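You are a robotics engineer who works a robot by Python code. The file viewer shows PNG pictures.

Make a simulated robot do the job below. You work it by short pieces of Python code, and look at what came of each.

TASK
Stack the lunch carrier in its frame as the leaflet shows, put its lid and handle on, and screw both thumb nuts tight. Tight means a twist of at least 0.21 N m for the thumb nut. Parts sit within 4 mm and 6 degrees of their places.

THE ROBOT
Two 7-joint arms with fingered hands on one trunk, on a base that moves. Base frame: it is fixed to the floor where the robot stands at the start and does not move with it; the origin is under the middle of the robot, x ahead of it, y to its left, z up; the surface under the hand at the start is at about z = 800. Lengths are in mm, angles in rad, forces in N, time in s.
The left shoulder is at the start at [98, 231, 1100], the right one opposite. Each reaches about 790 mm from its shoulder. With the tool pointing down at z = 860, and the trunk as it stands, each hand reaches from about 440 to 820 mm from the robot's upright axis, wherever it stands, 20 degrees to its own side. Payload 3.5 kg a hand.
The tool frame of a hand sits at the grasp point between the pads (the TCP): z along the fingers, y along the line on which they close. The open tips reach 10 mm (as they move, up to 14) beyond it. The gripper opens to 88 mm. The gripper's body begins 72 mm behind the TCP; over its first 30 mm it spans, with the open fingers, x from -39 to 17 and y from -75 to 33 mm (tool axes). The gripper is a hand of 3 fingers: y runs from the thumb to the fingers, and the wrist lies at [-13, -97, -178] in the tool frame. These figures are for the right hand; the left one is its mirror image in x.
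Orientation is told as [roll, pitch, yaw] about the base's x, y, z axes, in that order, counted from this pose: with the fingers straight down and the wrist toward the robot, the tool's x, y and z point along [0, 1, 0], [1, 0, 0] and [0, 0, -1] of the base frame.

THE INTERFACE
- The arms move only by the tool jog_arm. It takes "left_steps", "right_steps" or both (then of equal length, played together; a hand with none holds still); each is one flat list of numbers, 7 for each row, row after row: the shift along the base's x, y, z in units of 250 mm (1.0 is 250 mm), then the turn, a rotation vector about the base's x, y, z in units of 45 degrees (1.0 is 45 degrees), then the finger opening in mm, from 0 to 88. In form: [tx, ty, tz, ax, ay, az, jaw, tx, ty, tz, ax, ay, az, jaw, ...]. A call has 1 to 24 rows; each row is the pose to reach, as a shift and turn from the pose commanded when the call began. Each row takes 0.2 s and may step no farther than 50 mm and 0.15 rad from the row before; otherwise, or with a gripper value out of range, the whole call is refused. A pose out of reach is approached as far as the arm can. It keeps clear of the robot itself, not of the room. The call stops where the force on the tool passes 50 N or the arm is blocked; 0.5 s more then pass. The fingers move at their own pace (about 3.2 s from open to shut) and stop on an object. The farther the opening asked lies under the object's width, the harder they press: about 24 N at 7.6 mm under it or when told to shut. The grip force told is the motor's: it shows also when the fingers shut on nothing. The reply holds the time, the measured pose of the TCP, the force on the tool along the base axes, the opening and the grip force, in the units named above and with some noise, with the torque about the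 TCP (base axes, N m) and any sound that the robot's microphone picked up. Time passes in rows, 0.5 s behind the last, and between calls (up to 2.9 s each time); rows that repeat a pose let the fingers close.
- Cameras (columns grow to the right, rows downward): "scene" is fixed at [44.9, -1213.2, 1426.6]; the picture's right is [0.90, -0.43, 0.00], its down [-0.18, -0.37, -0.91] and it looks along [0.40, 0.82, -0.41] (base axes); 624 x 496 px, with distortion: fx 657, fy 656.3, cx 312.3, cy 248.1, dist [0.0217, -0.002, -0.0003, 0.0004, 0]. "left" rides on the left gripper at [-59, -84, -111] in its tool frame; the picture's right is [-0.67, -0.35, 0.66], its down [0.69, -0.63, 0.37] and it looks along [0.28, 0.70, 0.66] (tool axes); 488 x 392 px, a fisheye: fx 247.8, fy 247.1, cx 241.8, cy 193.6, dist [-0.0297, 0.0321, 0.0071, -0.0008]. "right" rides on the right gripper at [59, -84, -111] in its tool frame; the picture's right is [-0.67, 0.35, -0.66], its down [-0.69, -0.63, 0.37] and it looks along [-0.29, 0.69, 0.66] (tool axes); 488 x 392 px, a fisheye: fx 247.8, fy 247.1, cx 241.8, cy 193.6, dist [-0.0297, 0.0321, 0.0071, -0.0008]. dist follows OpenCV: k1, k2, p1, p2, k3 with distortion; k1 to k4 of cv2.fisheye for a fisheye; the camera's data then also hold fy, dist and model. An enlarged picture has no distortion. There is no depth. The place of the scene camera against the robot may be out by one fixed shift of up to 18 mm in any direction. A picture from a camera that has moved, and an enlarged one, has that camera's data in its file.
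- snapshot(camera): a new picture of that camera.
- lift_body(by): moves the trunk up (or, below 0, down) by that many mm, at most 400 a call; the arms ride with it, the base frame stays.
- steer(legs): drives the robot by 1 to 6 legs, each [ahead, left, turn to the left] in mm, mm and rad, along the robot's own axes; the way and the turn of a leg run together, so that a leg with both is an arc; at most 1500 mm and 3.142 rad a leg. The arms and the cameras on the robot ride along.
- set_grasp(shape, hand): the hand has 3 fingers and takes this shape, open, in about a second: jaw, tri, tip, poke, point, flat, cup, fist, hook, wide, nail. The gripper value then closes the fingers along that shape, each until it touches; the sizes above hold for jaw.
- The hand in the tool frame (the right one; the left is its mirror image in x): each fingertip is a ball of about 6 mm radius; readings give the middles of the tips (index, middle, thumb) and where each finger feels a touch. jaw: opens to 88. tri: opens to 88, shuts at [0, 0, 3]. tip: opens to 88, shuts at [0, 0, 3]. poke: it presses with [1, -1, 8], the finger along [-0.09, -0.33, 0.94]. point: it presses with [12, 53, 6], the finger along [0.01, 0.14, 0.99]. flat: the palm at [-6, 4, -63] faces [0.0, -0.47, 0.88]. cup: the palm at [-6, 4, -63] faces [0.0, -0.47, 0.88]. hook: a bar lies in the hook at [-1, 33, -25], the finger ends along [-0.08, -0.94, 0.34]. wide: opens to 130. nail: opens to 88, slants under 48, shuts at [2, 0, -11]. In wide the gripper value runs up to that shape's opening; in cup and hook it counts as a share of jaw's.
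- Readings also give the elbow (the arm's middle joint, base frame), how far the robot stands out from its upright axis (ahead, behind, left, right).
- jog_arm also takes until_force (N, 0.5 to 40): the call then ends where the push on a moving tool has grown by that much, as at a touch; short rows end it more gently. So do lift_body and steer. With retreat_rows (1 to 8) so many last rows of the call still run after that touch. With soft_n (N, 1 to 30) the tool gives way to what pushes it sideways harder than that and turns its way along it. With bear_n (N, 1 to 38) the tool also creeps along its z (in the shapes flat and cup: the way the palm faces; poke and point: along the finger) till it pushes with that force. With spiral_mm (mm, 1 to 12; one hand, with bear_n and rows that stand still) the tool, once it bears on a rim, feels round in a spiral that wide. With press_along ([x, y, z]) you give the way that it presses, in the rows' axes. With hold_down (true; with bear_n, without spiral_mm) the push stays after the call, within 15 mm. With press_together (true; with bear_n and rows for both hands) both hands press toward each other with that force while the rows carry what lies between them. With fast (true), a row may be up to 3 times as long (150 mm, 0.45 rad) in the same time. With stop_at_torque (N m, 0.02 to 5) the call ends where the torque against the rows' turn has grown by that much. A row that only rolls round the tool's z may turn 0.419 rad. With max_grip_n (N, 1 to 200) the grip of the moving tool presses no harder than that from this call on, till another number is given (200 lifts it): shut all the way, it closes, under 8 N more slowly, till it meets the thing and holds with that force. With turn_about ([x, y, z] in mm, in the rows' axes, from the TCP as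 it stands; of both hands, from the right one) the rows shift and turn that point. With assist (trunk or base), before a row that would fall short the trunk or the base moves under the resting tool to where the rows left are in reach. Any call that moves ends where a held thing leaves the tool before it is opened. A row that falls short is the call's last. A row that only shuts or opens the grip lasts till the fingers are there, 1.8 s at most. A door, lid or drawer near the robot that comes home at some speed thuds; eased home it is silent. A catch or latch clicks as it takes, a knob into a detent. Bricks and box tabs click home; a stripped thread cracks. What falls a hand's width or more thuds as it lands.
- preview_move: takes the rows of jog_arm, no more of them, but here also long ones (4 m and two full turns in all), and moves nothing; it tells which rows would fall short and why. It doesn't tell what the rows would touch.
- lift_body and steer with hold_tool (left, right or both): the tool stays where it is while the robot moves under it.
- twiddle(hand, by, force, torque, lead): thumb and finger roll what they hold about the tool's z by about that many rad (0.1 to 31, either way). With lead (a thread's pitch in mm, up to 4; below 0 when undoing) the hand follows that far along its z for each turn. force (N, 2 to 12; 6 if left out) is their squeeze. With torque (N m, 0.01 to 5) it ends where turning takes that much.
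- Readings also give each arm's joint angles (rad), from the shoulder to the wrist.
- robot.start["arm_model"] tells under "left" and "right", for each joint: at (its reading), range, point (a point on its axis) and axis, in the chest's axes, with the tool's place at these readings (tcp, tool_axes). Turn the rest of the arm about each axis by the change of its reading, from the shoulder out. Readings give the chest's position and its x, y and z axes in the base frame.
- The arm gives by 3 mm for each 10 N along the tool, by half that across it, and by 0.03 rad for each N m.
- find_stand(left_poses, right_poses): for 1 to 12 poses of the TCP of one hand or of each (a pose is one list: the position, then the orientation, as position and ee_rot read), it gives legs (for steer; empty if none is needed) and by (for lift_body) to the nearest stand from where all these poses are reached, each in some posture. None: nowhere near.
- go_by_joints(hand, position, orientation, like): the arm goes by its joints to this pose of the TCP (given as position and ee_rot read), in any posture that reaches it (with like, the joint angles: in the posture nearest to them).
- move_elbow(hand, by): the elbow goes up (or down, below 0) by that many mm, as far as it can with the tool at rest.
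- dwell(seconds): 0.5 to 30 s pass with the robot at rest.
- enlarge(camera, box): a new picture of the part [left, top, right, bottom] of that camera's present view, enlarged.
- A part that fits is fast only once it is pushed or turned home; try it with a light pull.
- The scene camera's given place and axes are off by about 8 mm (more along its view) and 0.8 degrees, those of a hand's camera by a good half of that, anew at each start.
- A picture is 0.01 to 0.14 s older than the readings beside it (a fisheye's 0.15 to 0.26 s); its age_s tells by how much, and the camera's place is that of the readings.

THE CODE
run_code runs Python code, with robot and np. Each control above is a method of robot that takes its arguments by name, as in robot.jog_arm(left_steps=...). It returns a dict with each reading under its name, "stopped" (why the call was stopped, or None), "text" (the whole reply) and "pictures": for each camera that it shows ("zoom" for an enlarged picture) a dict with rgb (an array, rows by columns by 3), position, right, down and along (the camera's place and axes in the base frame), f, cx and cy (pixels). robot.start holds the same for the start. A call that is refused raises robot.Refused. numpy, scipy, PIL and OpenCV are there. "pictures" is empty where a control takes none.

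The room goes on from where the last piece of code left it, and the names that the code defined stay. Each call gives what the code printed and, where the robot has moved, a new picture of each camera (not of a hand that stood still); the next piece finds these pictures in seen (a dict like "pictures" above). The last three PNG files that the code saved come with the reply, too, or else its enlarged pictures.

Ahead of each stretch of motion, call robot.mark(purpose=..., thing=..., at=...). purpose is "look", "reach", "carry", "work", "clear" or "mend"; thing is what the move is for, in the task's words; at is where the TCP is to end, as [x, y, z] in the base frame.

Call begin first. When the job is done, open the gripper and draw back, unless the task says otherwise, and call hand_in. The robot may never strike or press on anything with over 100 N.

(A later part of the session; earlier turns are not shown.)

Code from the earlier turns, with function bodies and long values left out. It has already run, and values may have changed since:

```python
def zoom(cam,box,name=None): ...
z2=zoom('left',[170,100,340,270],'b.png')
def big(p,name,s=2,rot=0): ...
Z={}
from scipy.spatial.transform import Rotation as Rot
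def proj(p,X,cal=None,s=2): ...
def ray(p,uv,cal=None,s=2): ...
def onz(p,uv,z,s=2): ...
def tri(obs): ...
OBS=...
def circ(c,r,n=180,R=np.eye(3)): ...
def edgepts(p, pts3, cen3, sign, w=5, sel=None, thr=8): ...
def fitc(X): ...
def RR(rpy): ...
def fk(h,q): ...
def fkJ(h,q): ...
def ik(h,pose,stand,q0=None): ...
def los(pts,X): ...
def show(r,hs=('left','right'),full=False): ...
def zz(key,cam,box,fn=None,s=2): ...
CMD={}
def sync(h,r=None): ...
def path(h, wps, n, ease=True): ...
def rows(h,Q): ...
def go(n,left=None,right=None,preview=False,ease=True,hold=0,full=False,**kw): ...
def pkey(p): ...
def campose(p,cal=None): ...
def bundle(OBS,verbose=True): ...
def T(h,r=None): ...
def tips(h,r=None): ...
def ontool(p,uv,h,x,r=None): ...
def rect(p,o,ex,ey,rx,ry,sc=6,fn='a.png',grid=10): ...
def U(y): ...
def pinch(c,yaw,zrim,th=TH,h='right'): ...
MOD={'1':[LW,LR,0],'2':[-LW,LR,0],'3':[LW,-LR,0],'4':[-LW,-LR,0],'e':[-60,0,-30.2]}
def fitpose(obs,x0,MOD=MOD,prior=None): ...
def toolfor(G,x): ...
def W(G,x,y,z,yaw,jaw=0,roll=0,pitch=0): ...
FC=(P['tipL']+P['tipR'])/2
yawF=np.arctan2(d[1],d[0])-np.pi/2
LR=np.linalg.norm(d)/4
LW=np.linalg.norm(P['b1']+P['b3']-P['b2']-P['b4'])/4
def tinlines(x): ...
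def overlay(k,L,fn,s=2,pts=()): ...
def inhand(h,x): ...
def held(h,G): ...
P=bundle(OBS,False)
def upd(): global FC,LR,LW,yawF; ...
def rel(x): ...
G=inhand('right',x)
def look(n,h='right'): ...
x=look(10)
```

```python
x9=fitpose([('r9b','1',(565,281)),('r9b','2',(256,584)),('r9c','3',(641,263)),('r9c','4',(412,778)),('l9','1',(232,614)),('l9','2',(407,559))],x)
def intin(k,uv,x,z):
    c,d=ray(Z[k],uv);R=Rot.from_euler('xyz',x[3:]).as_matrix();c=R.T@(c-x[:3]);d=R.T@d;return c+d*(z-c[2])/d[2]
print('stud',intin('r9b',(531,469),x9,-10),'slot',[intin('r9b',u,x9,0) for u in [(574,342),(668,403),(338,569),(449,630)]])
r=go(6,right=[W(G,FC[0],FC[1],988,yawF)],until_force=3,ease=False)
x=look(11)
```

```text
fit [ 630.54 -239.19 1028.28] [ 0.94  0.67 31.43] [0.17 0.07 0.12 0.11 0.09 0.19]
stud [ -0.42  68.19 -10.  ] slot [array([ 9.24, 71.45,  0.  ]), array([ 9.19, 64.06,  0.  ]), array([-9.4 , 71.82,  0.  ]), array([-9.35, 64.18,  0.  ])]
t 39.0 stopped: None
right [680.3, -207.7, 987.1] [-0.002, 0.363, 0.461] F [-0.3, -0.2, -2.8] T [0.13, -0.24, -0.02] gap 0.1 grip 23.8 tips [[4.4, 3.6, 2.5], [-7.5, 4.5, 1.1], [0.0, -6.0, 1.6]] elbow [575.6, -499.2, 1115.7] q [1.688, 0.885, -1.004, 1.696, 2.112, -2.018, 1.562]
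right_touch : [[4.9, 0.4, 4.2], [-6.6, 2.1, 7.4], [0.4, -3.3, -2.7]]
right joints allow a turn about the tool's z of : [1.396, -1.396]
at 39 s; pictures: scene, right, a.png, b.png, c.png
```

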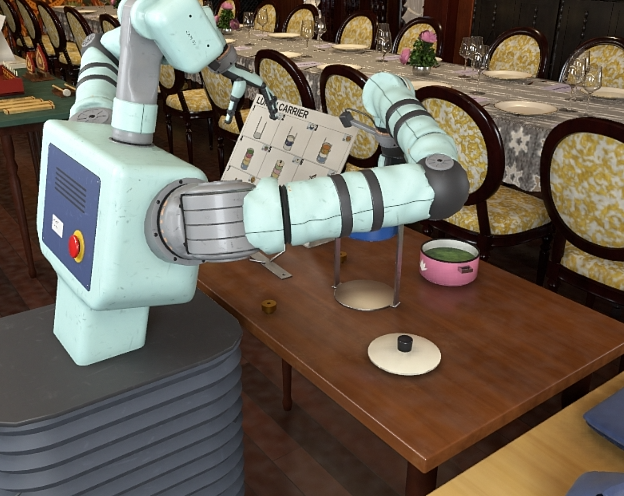

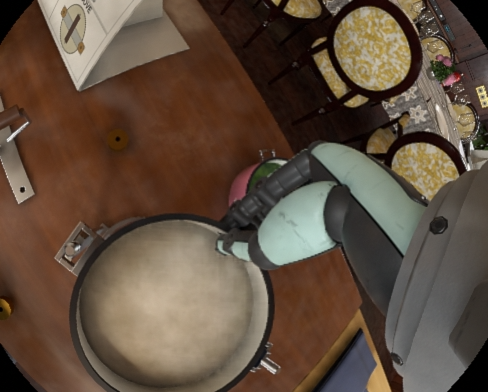

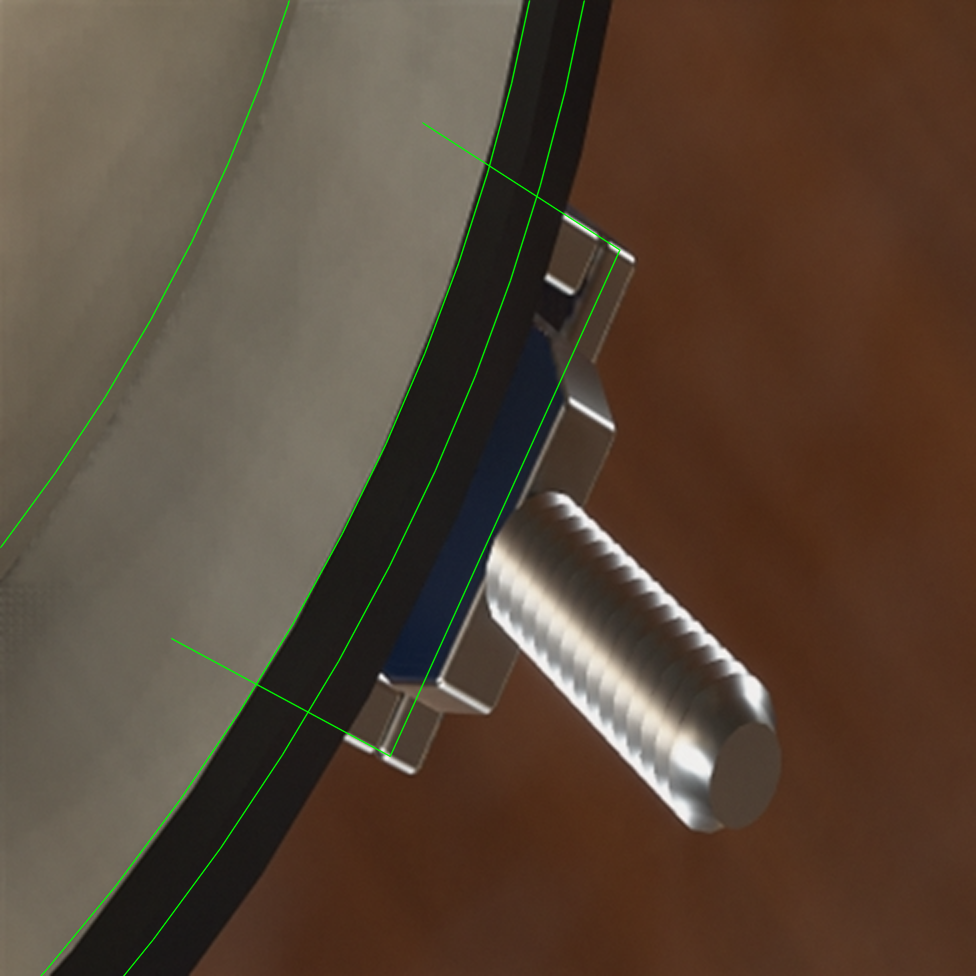

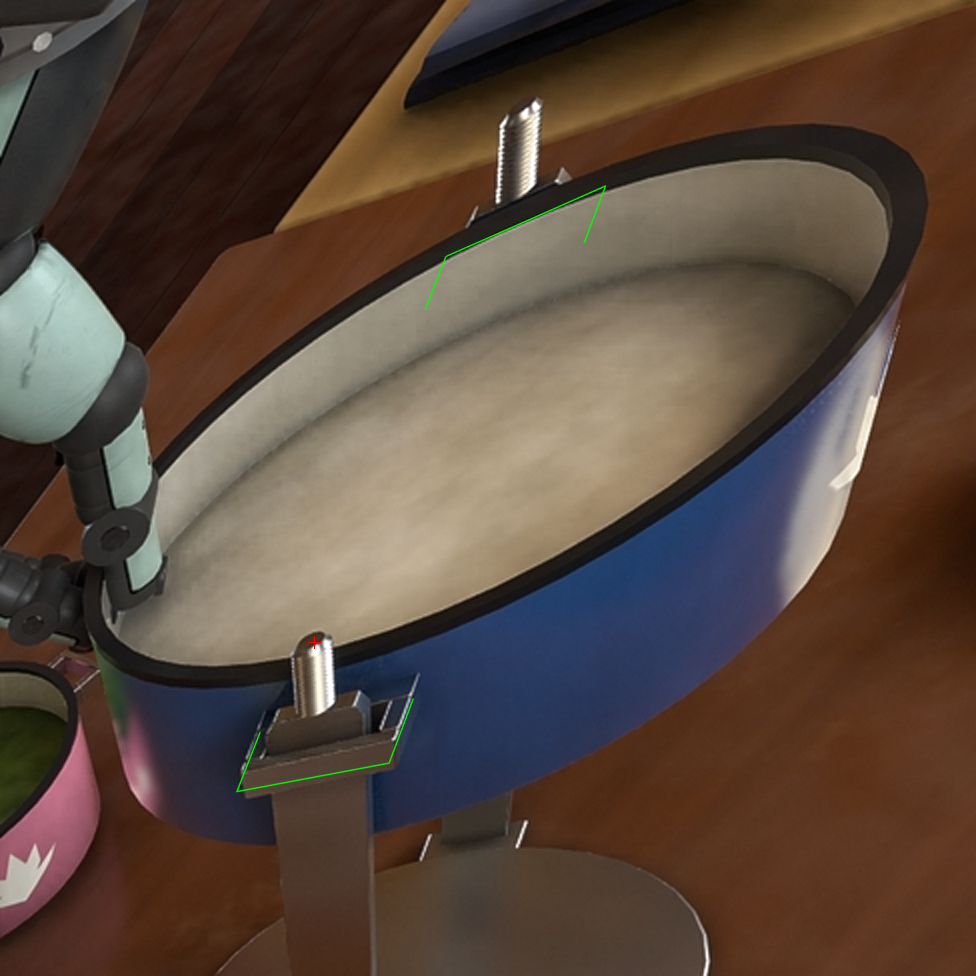

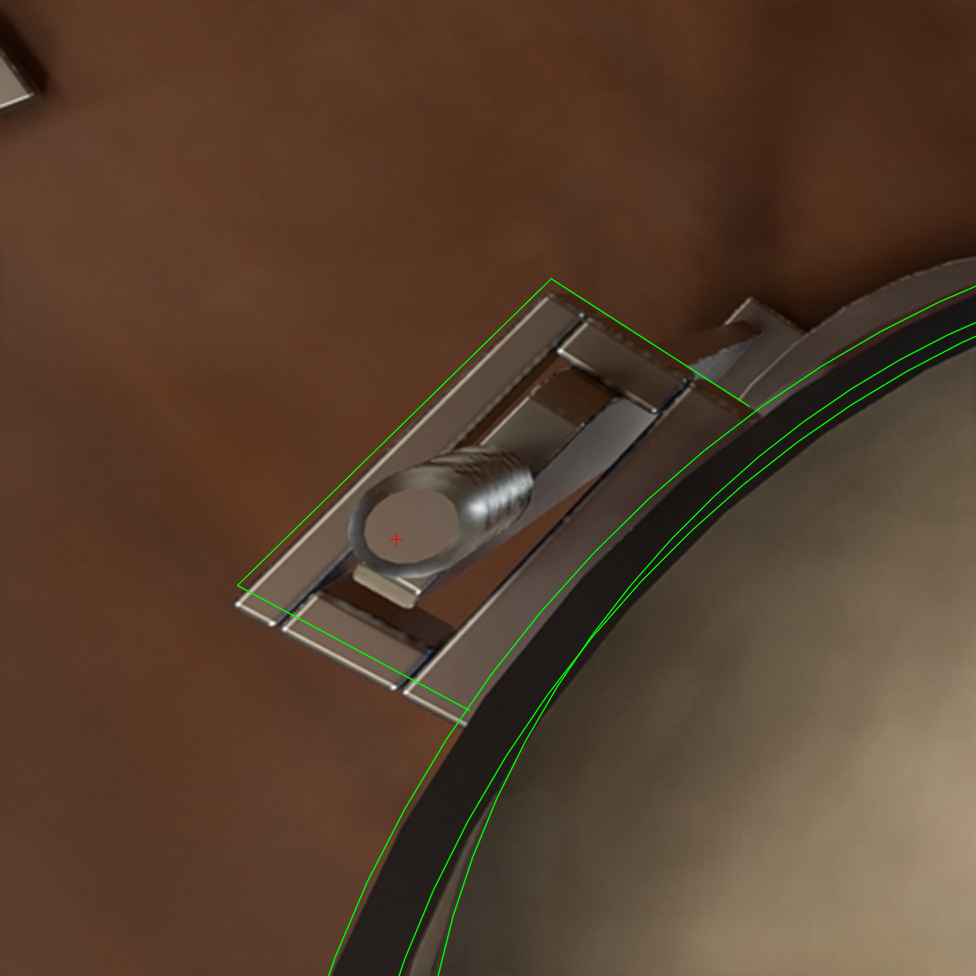

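```python
OBS['tipR']+= [('r11',(745,775)),('l11',(522,108))];OBS['tipL']+=[('r11b',(412,526))];OBS['c2'].append(('r11b',(34,96)))
P=bundle(OBS,False);upd()
c,Rc=campose(Z['r11']);print(c,Rc,P['tipL'])
zz('s11','scene',[320,85,410,157]);zz('l11c','left',[300,0,420,100])
def box(c,R,a,b,z0,z1):
    q=np.array([[a,b],[a,-b],[-a,-b],[-a,b],[a,b]]);return [c+np.c_[q,np.full(5,z)]@R.T for z in(z0,z1)]
overlay('s11',box(c,Rc,12,12,0,-20),'a.png',pts=[c]);overlay('l11c',[],'b.png',pts=[c])
```

```text
scene [-0.97  3.41 -5.61] [-0.55 -0.07 -0.29]
right [ 2.41 -0.13 -3.05] [-0.63 -0.01  0.13]
left [-0.7   0.61 -0.25] [ 0.19 -0.1  -0.14]
left [ 381.8  -18.6 1216.2] [-0.02 -0.07 -0.  ] [ 0.01 -0.01 -0.01]
left [ 424.7   -6.8 1214.8] [0.02 0.07 0.04] [-0.02 -0.    0.01]
left [ 424.8   -7.  1214.8] [0.02 0.08 0.03] [-0.02 -0.    0.01]
left [ 425.    -7.  1214.7] [-0.02 -0.07 -0.07] [ 0.03  0.01 -0.02]
right [ 337.3 -313.2 1167.5] [ 0.08  0.05 -0.09] [ 0.06  0.07 -0.01]
right [ 489.7 -467.  1168.8] [-0.01  0.04  0.66] [-0.08  0.01 -0.05]
right [ 616.4 -168.6 1205.4] [0.32 0.29 0.16] [-0.03  0.09 -0.07]
right [ 618.8 -173.  1119.4] [ 0.19  0.03 -0.67] [ 0.03 -0.11 -0.  ]
right [ 621.  -177.6 1159.8] [-0.15 -0.59 -0.22] [ 0.06 -0.04  0.07]
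right [ 686.2 -508.7  982.4] [-0.28 -0.07  0.43] [-0.   -0.    0.07]
right [ 770.7 -410.2  985.2] [-0.11  0.24 -0.29] [-0.05 -0.02 -0.  ]
[ 627.82 -236.74 1015.02] 29.23270162597935 135.53639109139772
[ 619.06 -173.54 1123.89] [[ 0.8  -0.34  0.49]
 [-0.35 -0.93 -0.08]
 [ 0.49 -0.11 -0.87]] [ 594.73 -177.61 1015.04]
at 39 s; pictures: a.png, b.png
```

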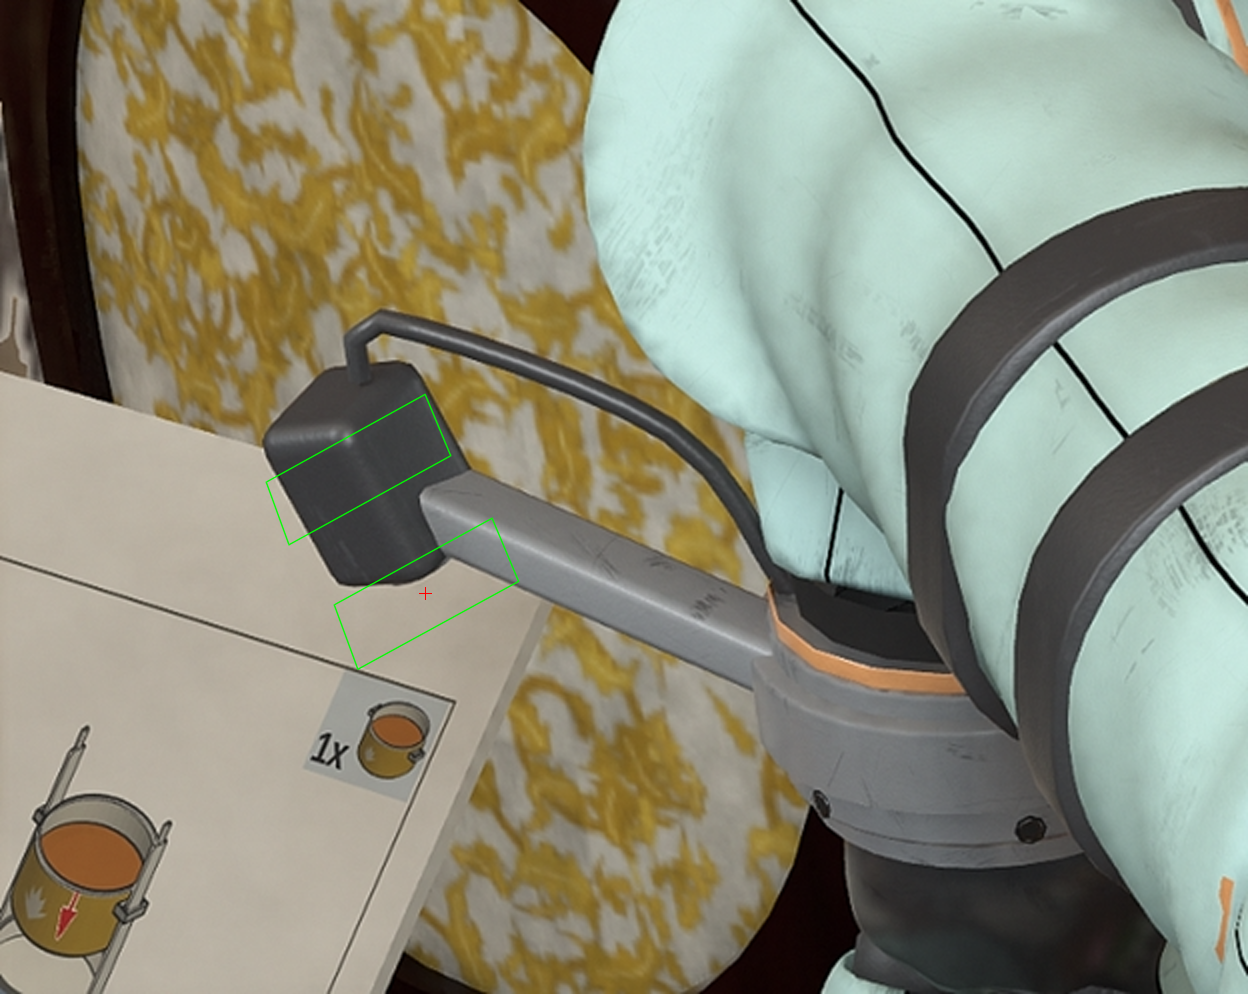

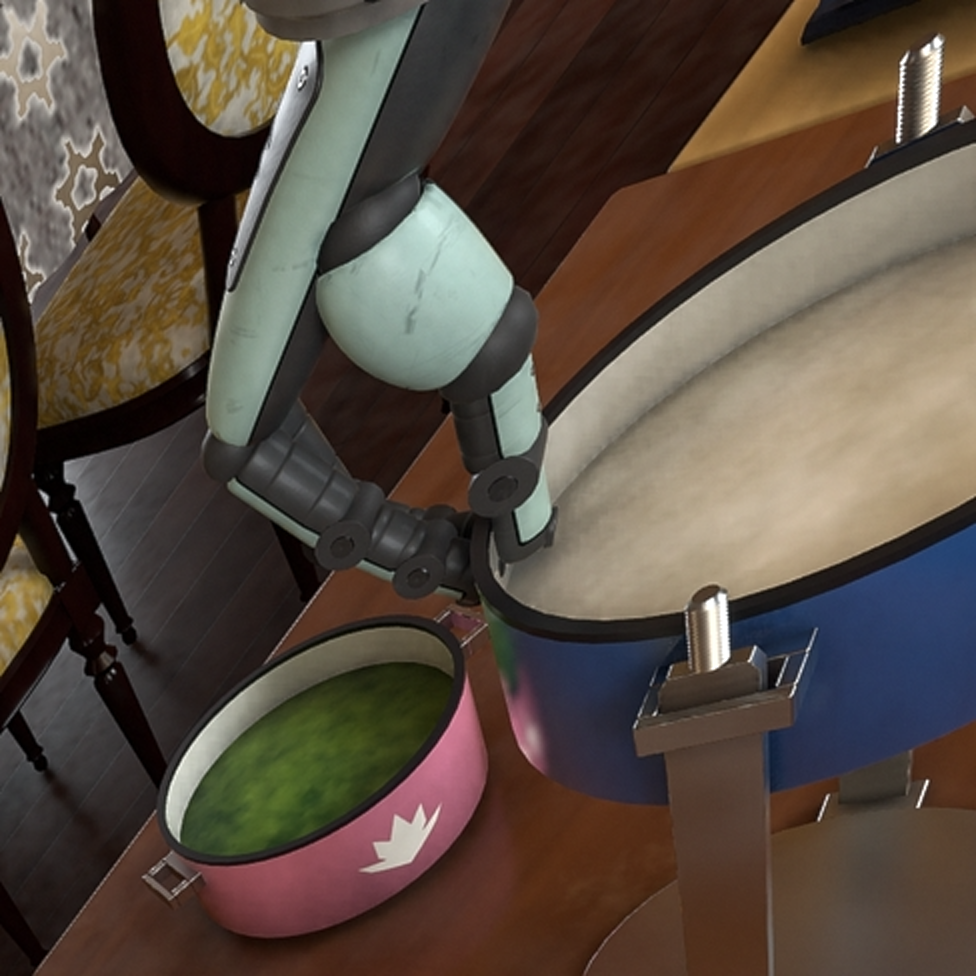

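```python
t0,Rt0=CMD['right'][0],RR(CMD['right'][1]);camT=Rt0.T@(c-t0);camR=Rt0.T@Rc;print(camT)
def clear(w,tip,h='right'):
    R=RR(w[3:6]);M=np.diag([1,1,1] if h=='right' else [-1,1,1]);cc=w[:3]+R@M@camT;Rc=R@M@camR
    pts=[(tip-[0,0,z],3) for z in range(1,17,2)]+[(tip-[0,0,z]+s*U(yawF),2.5) for z in range(17,80,3) for s in(-5,0,5)]
    m=1e9
    for q,rad in pts:
        v=np.abs(Rc.T@(q-cc)-[0,0,-16])-[10,10,14];m=min(m,np.linalg.norm(np.maximum(v,0))+min(v.max(),0)-rad)
    return round(m,1)
for pt in (0,2,3,4,5):
    print(pt,[clear(W(G,FC[0],FC[1],z,yawF,pitch=np.radians(pt)),P['tipL']) for z in (890,880,870,860,855,850)])
```

```text
[  57.41  -86.32 -113.6 ]
0 [np.float64(11.1), np.float64(6.1), np.float64(1.1), np.float64(-2.8), np.float64(-3.1), np.float64(-3.2)]
2 [np.float64(14.3), np.float64(9.7), np.float64(5.3), np.float64(1.7), np.float64(1.5), np.float64(-0.3)]
3 [np.float64(16.1), np.float64(11.7), np.float64(7.6), np.float64(4.2), np.float64(4.0), np.float64(1.9)]
4 [np.float64(17.9), np.float64(13.8), np.float64(9.9), np.float64(6.8), np.float64(6.2), np.float64(4.3)]
5 [np.float64(19.8), np.float64(15.9), np.float64(12.3), np.float64(9.4), np.float64(8.4), np.float64(6.7)]
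at 39 s; pictures: none, as the robot has not moved
```

```python
f=FC+1.2*U(yawF)
r=go(20,right=[W(G,FC[0],FC[1],920,yawF,pitch=np.radians(1)),W(G,f[0],f[1],875,yawF,pitch=np.radians(3)),W(G,f[0],f[1],853.5,yawF,pitch=np.radians(3))],until_force=3,ease=False)
zz('l12','left',[370,45,488,163],'b.png');zz('s12','scene',[300,180,440,320],'a.png');zz('r12','right',[30,130,320,392],'c.png');print(held('right',G))
```

```text
t 45.0 stopped: None
right [680.0, -206.0, 853.3] [-0.01, 0.411, 0.462] F [-0.2, -1.1, -7.4] T [0.15, -0.17, 0.02] gap 0.1 grip 23.9 tips [[4.4, 3.6, 2.5], [-7.5, 4.5, 1.1], [-0.2, -5.8, 2.8]] elbow [576.5, -496.4, 1032.1] q [1.422, 0.785, -1.042, 1.676, 1.798, -1.848, 1.456]
right_touch : [[4.1, 0.9, 4.8], [-4.7, 1.8, 7.1], [0.9, -3.8, -2.1]]
right joints allow a turn about the tool's z of : [1.571, -1.745]
the right forearm leant on something, up to 25 N : 
[ 628.87 -236.16  853.5     0.      0.05    0.51]
at 45 s; pictures: scene, right, b.png, a.png, c.png
```

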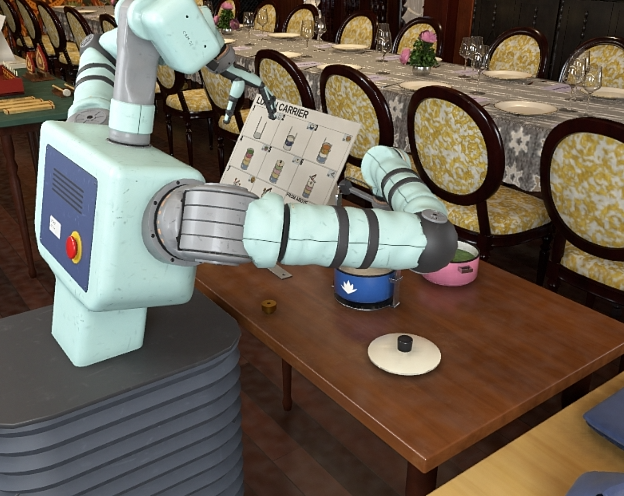

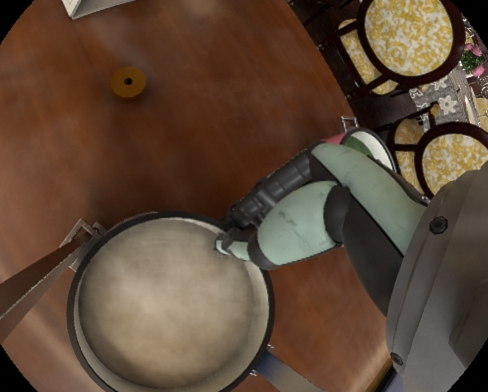

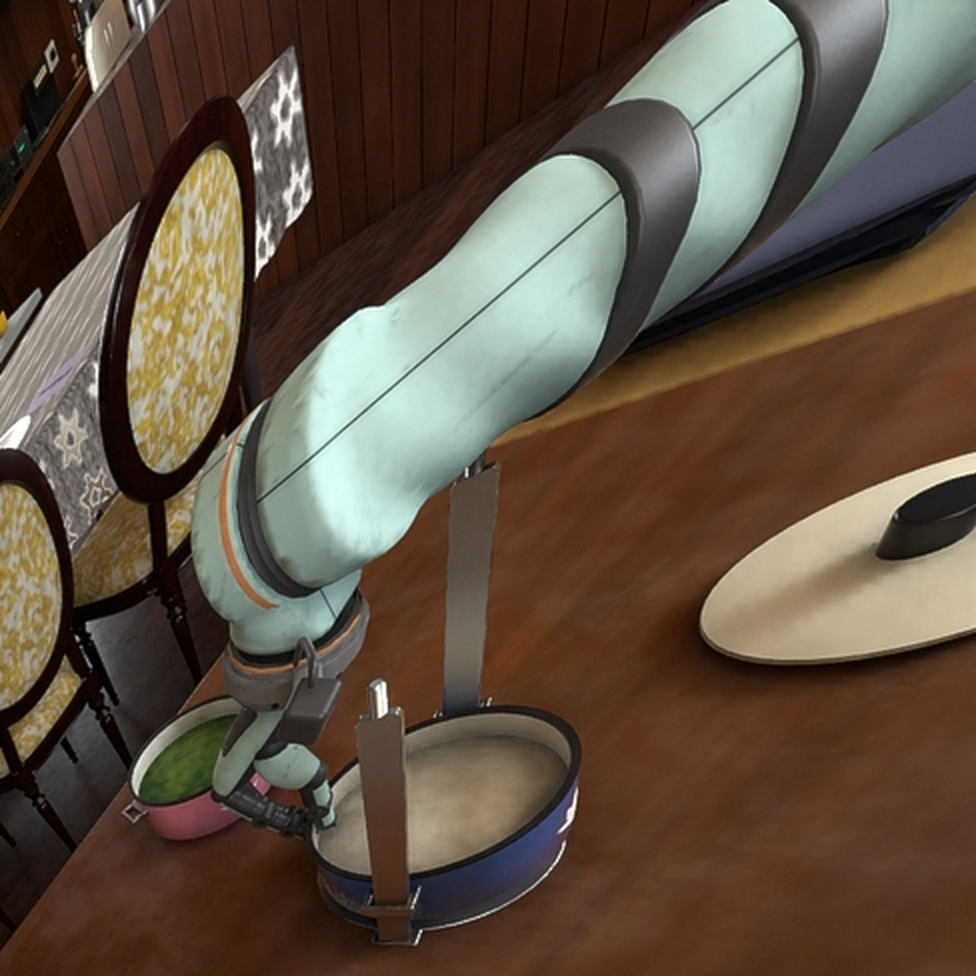

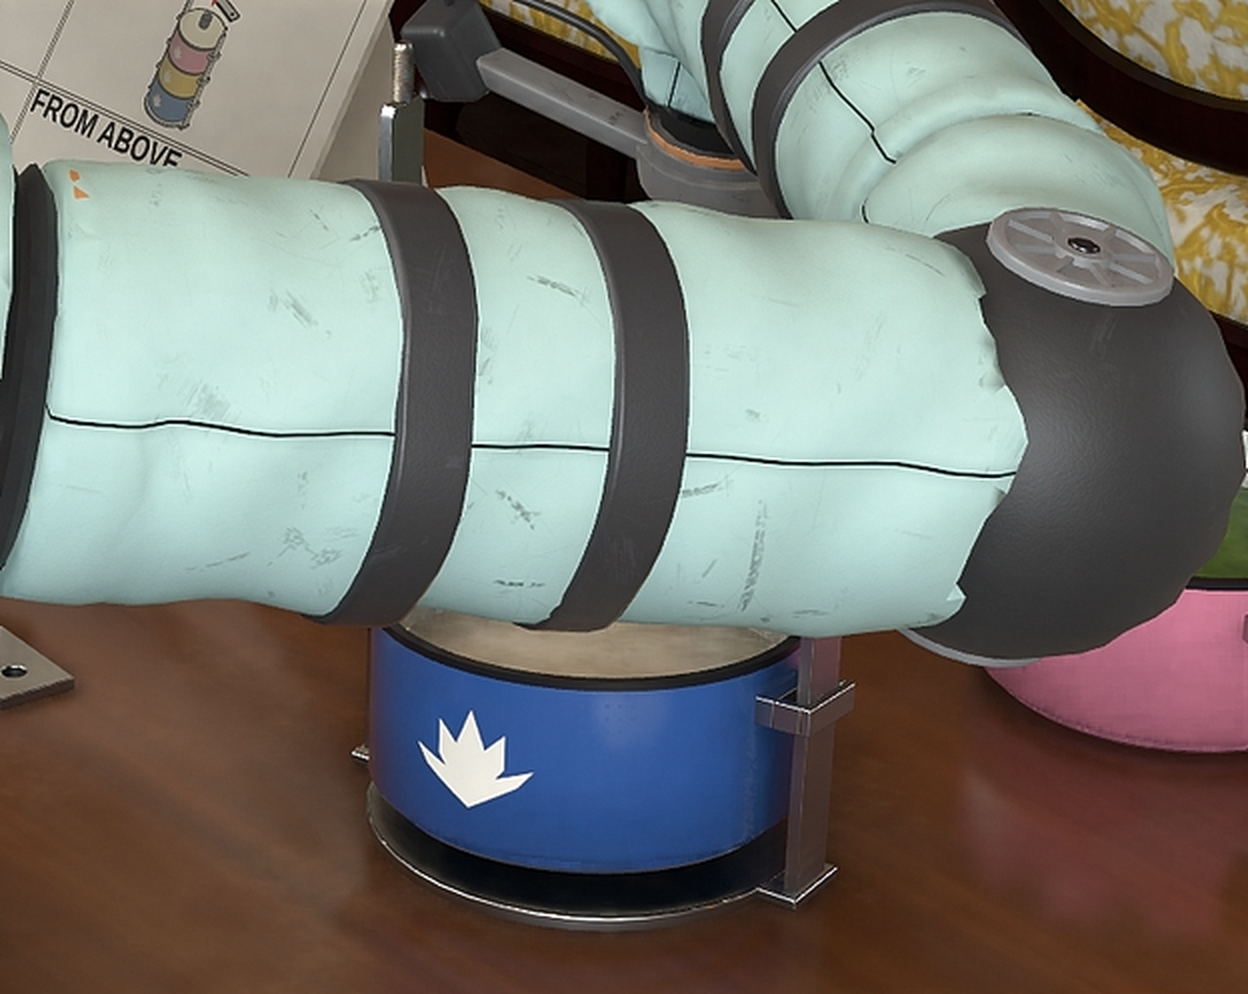

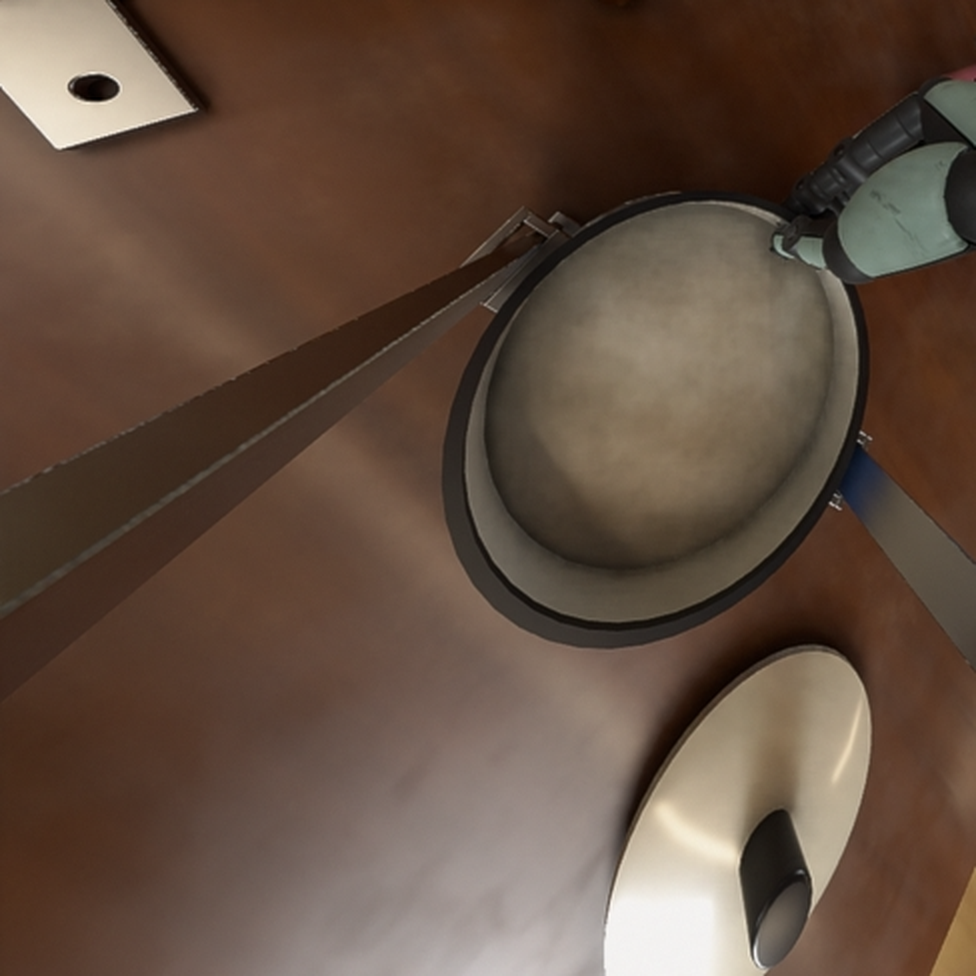

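```python
robot.mark(purpose='mend',thing='frame',at=[680,-206,853])
r=robot.move_elbow(hand='right',by=70);show(r,['right'])
zz('l13','left',[370,45,488,163],'b.png');zz('s13','scene',[300,180,440,320],'a.png');
```

```text
t 46.2 stopped: None
right [680.4, -206.1, 850.2] [-0.005, 0.418, 0.464] F [-1.3, 0.7, 1.0] T [0.15, -0.12, 0.03] gap 0.1 grip 24.0 tips [[5.1, 3.2, 4.5], [-10.2, 5.3, 2.6], [-0.5, -6.4, 1.8]] elbow [581.1, -494.4, 1101.9] q [1.686, 0.873, -1.428, 1.686, 1.857, -1.501, 1.377]
right_touch : [[3.5, 0.8, 3.2], [-9.9, 0.4, 5.6], [2.0, -3.0, -1.7]]
the right forearm leant on something, up to 31 N :
at 46 s; pictures: scene, b.png, a.png
```

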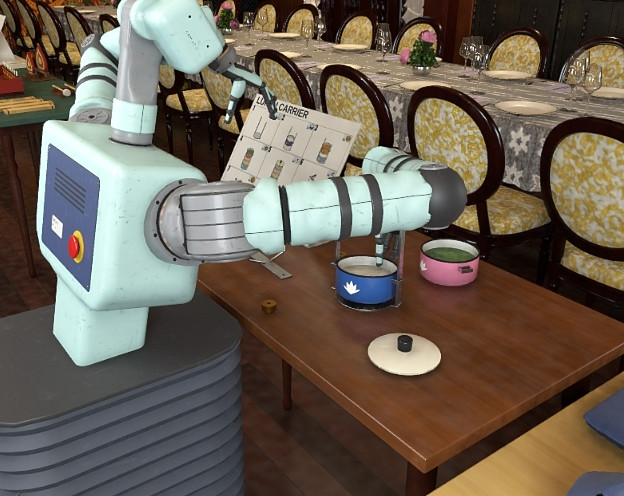

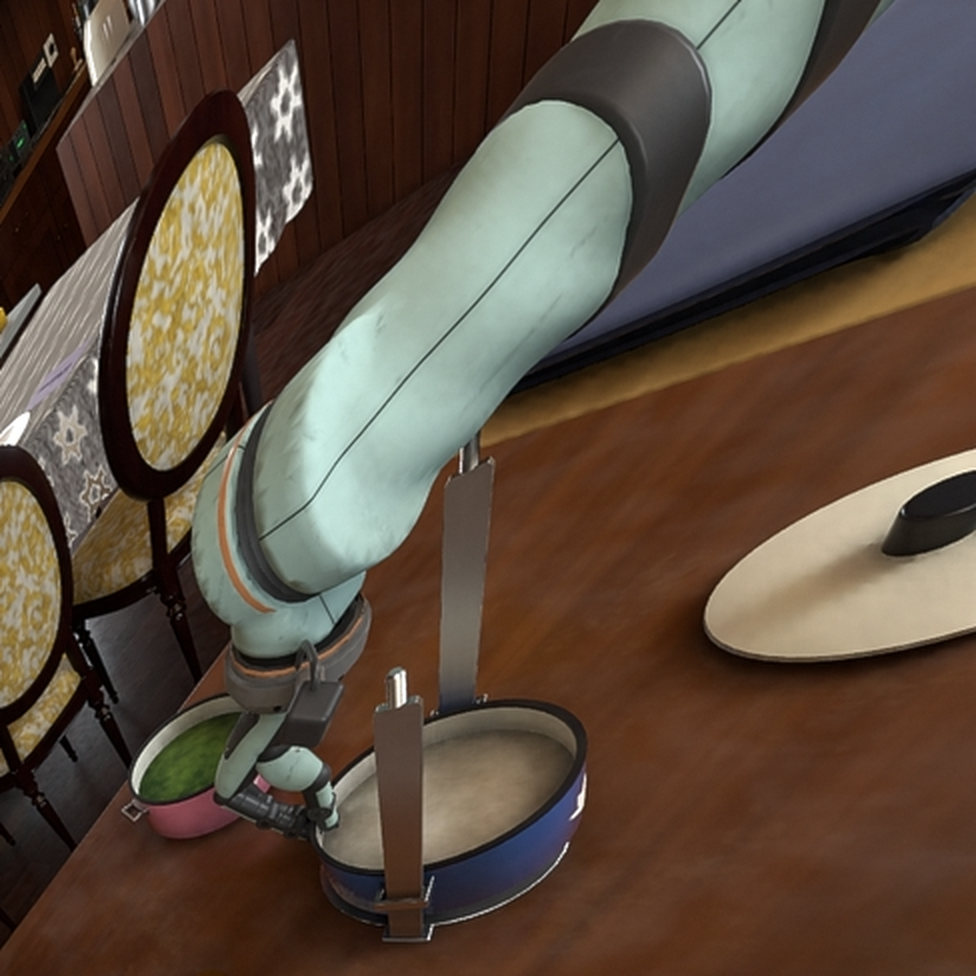

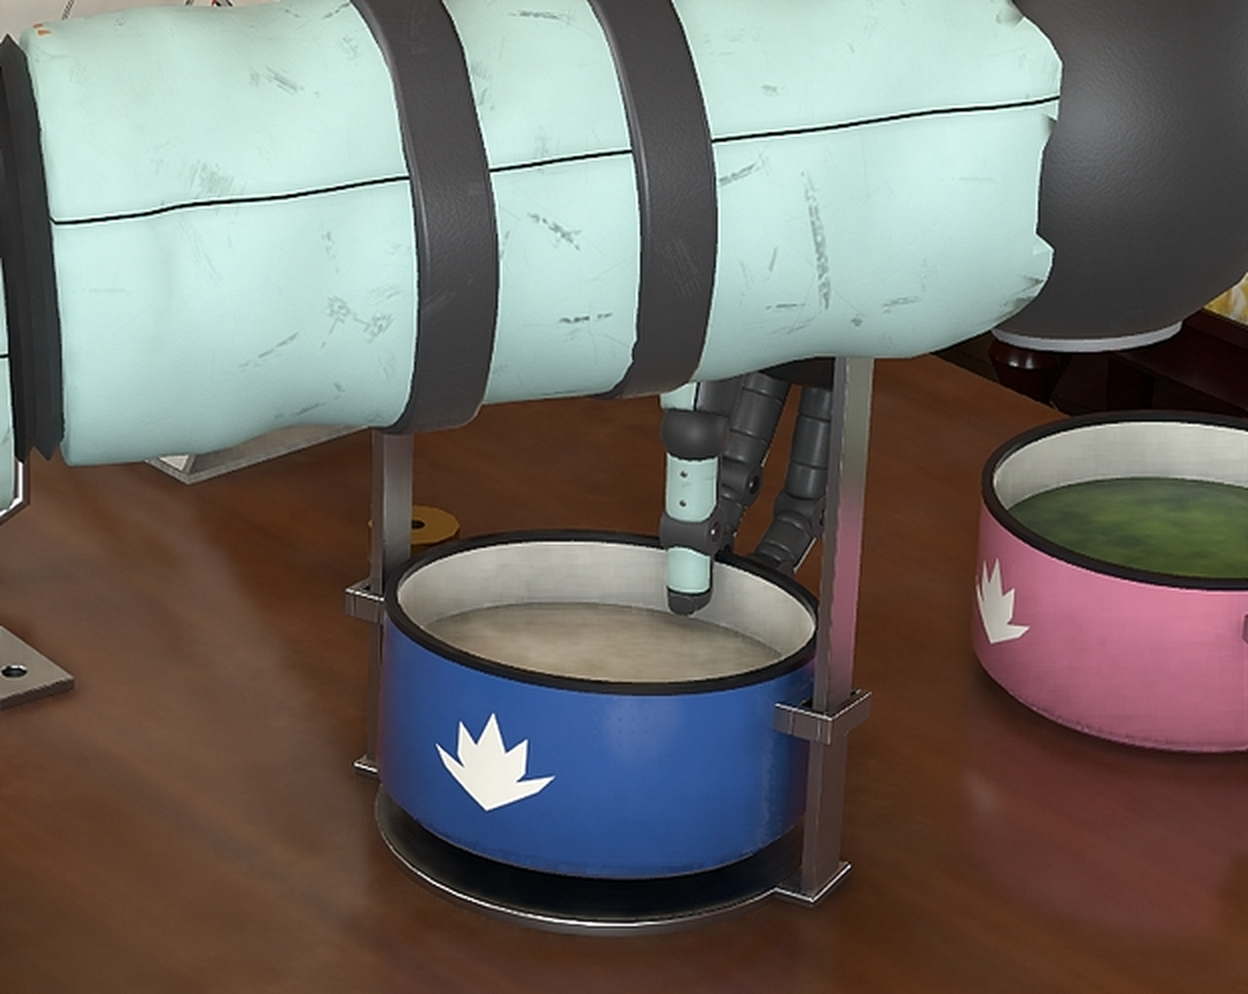

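```python
p=CMD['right'][0]-1.8*U(yawF);a=CMD['right'][1]-[0,np.radians(3),0]
robot.mark(purpose='carry',thing='blue tin',at=[float(v) for v in p])
r=go(3,right=[[*p,*a,0]])
robot.mark(purpose='clear',thing='blue tin',at=[float(p[0]),float(p[1]),900])
r=go(4,right=[[*p,*a,20]],hold=2,ease=False)
zz('l14','left',[370,45,488,163],'b.png');zz('s14','scene',[300,180,440,320],'a.png');
```

```text
t 47.1 stopped: None
right [679.8, -206.0, 851.2] [-0.006, 0.365, 0.458] F [0.9, 0.7, 0.2] T [0.05, -0.14, 0.01] gap 0.1 grip 23.8 tips [[5.1, 3.2, 4.5], [-10.2, 5.3, 2.6], [-0.5, -6.4, 1.8]] elbow [578.1, -504.3, 1101.2] q [1.676, 0.897, -1.422, 1.742, 1.785, -1.471, 1.417]
right_touch : [[3.8, -0.2, 3.9], [-9.6, 0.9, 5.6], [0.8, -3.4, -1.4]]
right joints allow a turn about the tool's z of : [1.745, -1.92]
t 50.4 stopped: None
right [680.3, -206.1, 851.2] [-0.006, 0.369, 0.458] F [-0.6, -0.4, 0.0] T [-0.03, -0.01, -0.02] gap 21.3 grip 0.0 tips [[4.9, 16.0, 2.9], [-9.5, 16.0, 3.1], [0.2, -15.6, 2.4]] elbow [577.7, -507.1, 1102.1] q [1.676, 0.897, -1.421, 1.738, 1.787, -1.471, 1.414]
left_mean force : [0.01, -0.19, -0.01]
right_mean force : [0.09, -0.27, -0.01]
right joints allow a turn about the tool's z of : [1.745, -1.92]
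at 50 s; pictures: scene, right, b.png, a.png
```

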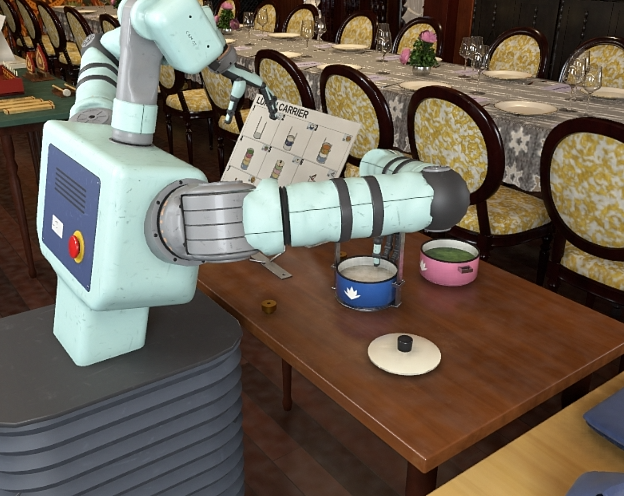

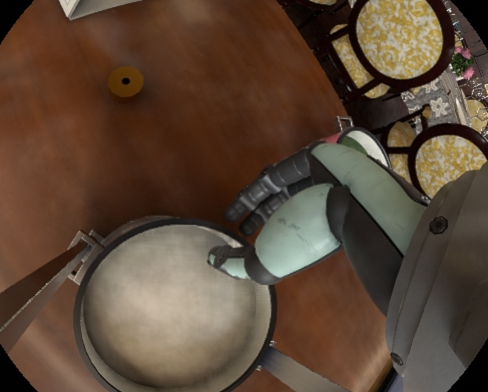

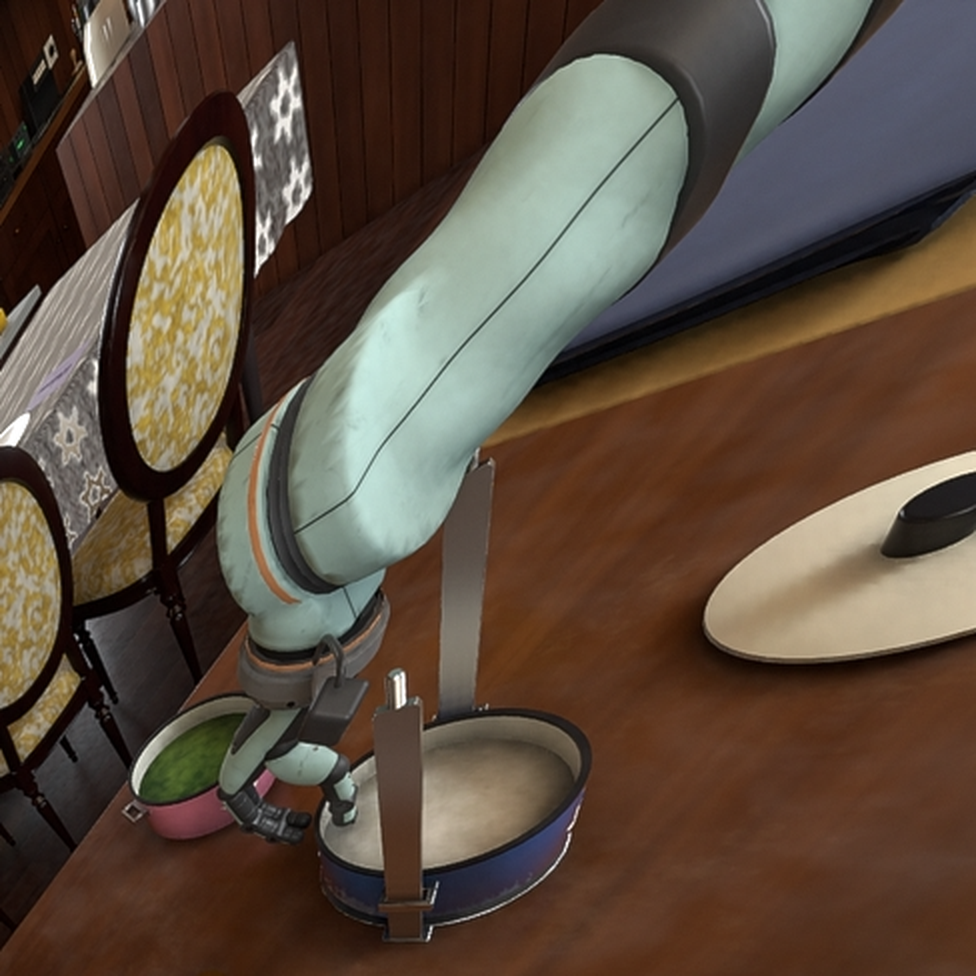

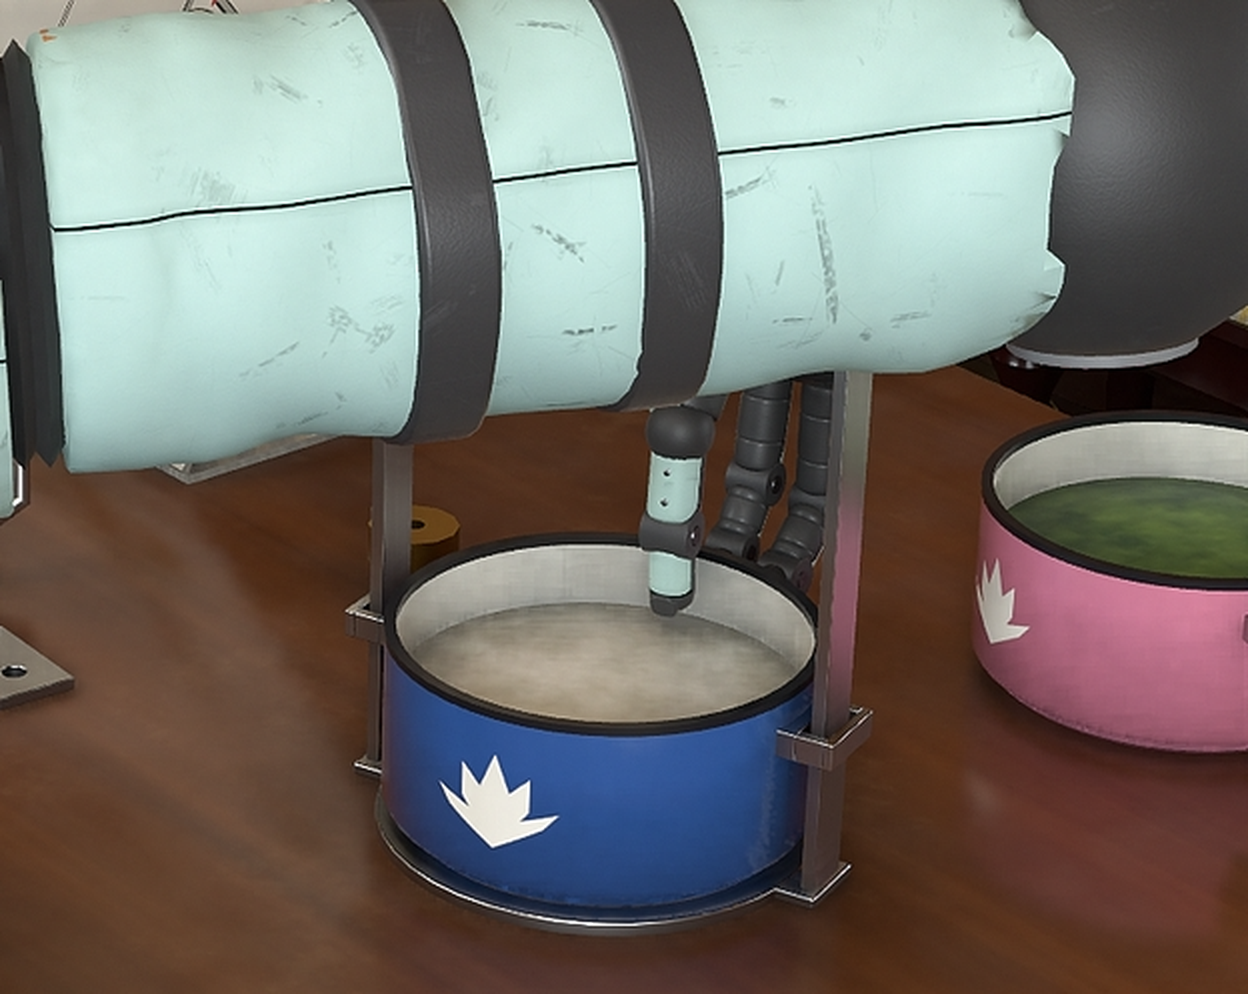

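```python
xY=fitpose([('l_yel','4',(655,235)),('l_yel','3',(576,136)),('l_yel','1',(165,527)),('l_yel','2',(214,641)),('s_yel','4',(711,559)),('s_yel','3',(829,532))],np.r_[449,188,850,0,0,.125],prior=np.array([10,10,1,.002,.002,1]))
print(onz(Z['s_yel'],(657,215),803),onz(Z['s_han'],(1035,182),803))
z2['cam']='left';Z['z2']=z2
print('top corner',tri([('s_leaf',(1049,204)),('z2',(158,66))]),'bottom',tri([('s_han',(1030,165)),('z2',(884,602))]))
TH=np.radians(21);yawY=xY[5];gY=pinch(xY,yawY,860,TH,'left');print(gY)
a=CMD['right'][1]
wr=[[682,-205,900,*a,20],[694,-203,1000,*a,20],[716,-275,1052,*a,20],[720,-420,1055,0,TH,.5,20]]
wl=[[gY[0]-5,gY[1]-25,965,0,TH*.8,yawY,22],[gY[0],gY[1],880,0,TH,yawY,22]]
go(20,left=wl,right=wr,preview=True)
```

```text
fit [448.49 189.12 849.79] [-0.09 -0.    7.08] [0.28 0.57 0.31 0.14 0.05 0.14 0.07 0.24]
[531.04 421.4  803.  ] [621.61  12.49 803.  ]
top corner [ 763.94   43.29 1067.1 ] bottom [620.13  11.51 807.53]
[507.82 195.48 850.02]
every row is in reach
left fingertips at the last pose, as now bent (base frame): [[552.0, 197.0, 861.0], [551.0, 211.0, 860.0], [460.0, 190.0, 898.0]]
right fingertips at the last pose, as now bent (base frame): [[730.0, -408.0, 1045.0], [737.0, -421.0, 1045.0], [706.0, -426.0, 1058.0]]
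at 50 s; pictures: scene
```

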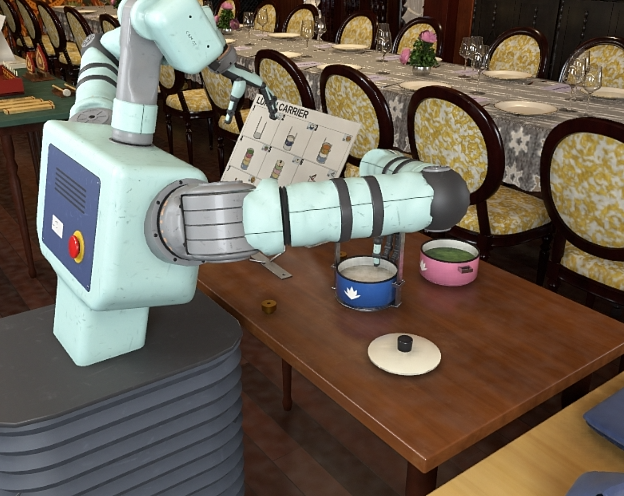

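```python
robot.mark(purpose='reach',thing='yellow tin',at=[float(v) for v in gY])
r=go(20,left=wl,right=wr)
zz('l15','left',[168,130,458,392],'a.png');zz('r15','right',[0,20,200,220],'b.png');zz('s15','scene',[300,180,440,320],'c.png');
for n in ('nut2','H1','H2','c1','c2','c3'):print(n,proj(Z['l15'],P[n]),proj(Z['r15'],P[n]))
```

```text
t 55.5 stopped: None
left [506.9, 197.3, 881.4] [0.002, 0.368, 0.124] F [0.6, -0.5, 0.5] T [0.0, -0.02, 0.03] gap 21.5 grip 0.0 tips [[-4.3, 17.7, 3.1], [8.6, 17.3, 2.6], [-0.3, -18.4, 3.3]] elbow [221.0, 323.6, 1148.9] q [1.398, 1.731, -1.269, 2.145, 1.869, -1.312, 1.105]
right [721.2, -418.6, 1054.0] [0.0, 0.365, 0.499] F [-0.1, 0.3, 0.2] T [0.02, 0.03, 0.02] gap 21.3 grip 0.1 tips [[4.9, 16.0, 2.9], [-9.5, 16.0, 3.1], [0.2, -15.6, 2.4]] elbow [492.3, -627.2, 1184.6] q [1.859, 1.456, -1.246, 1.628, 2.374, -1.85, 0.908]
left joints allow a turn about the tool's z of : [1.396, -1.745]
right joints allow a turn about the tool's z of : [1.745, -0.698]
nut2 [ 539.96 -416.62] [507.16 552.97]
H1 [542.51  41.71] [ 45.6  318.19]
H2 [ 946.79 -294.98] [213.87 572.7 ]
c1 [1063.26 -330.81] [194.6  597.15]
c2 [ 938.9  -344.21] [261.3  593.22]
c3 [545.67  84.65] [-16.13 286.19]
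at 56 s; pictures: scene, right, left, a.png, b.png, c.png
```

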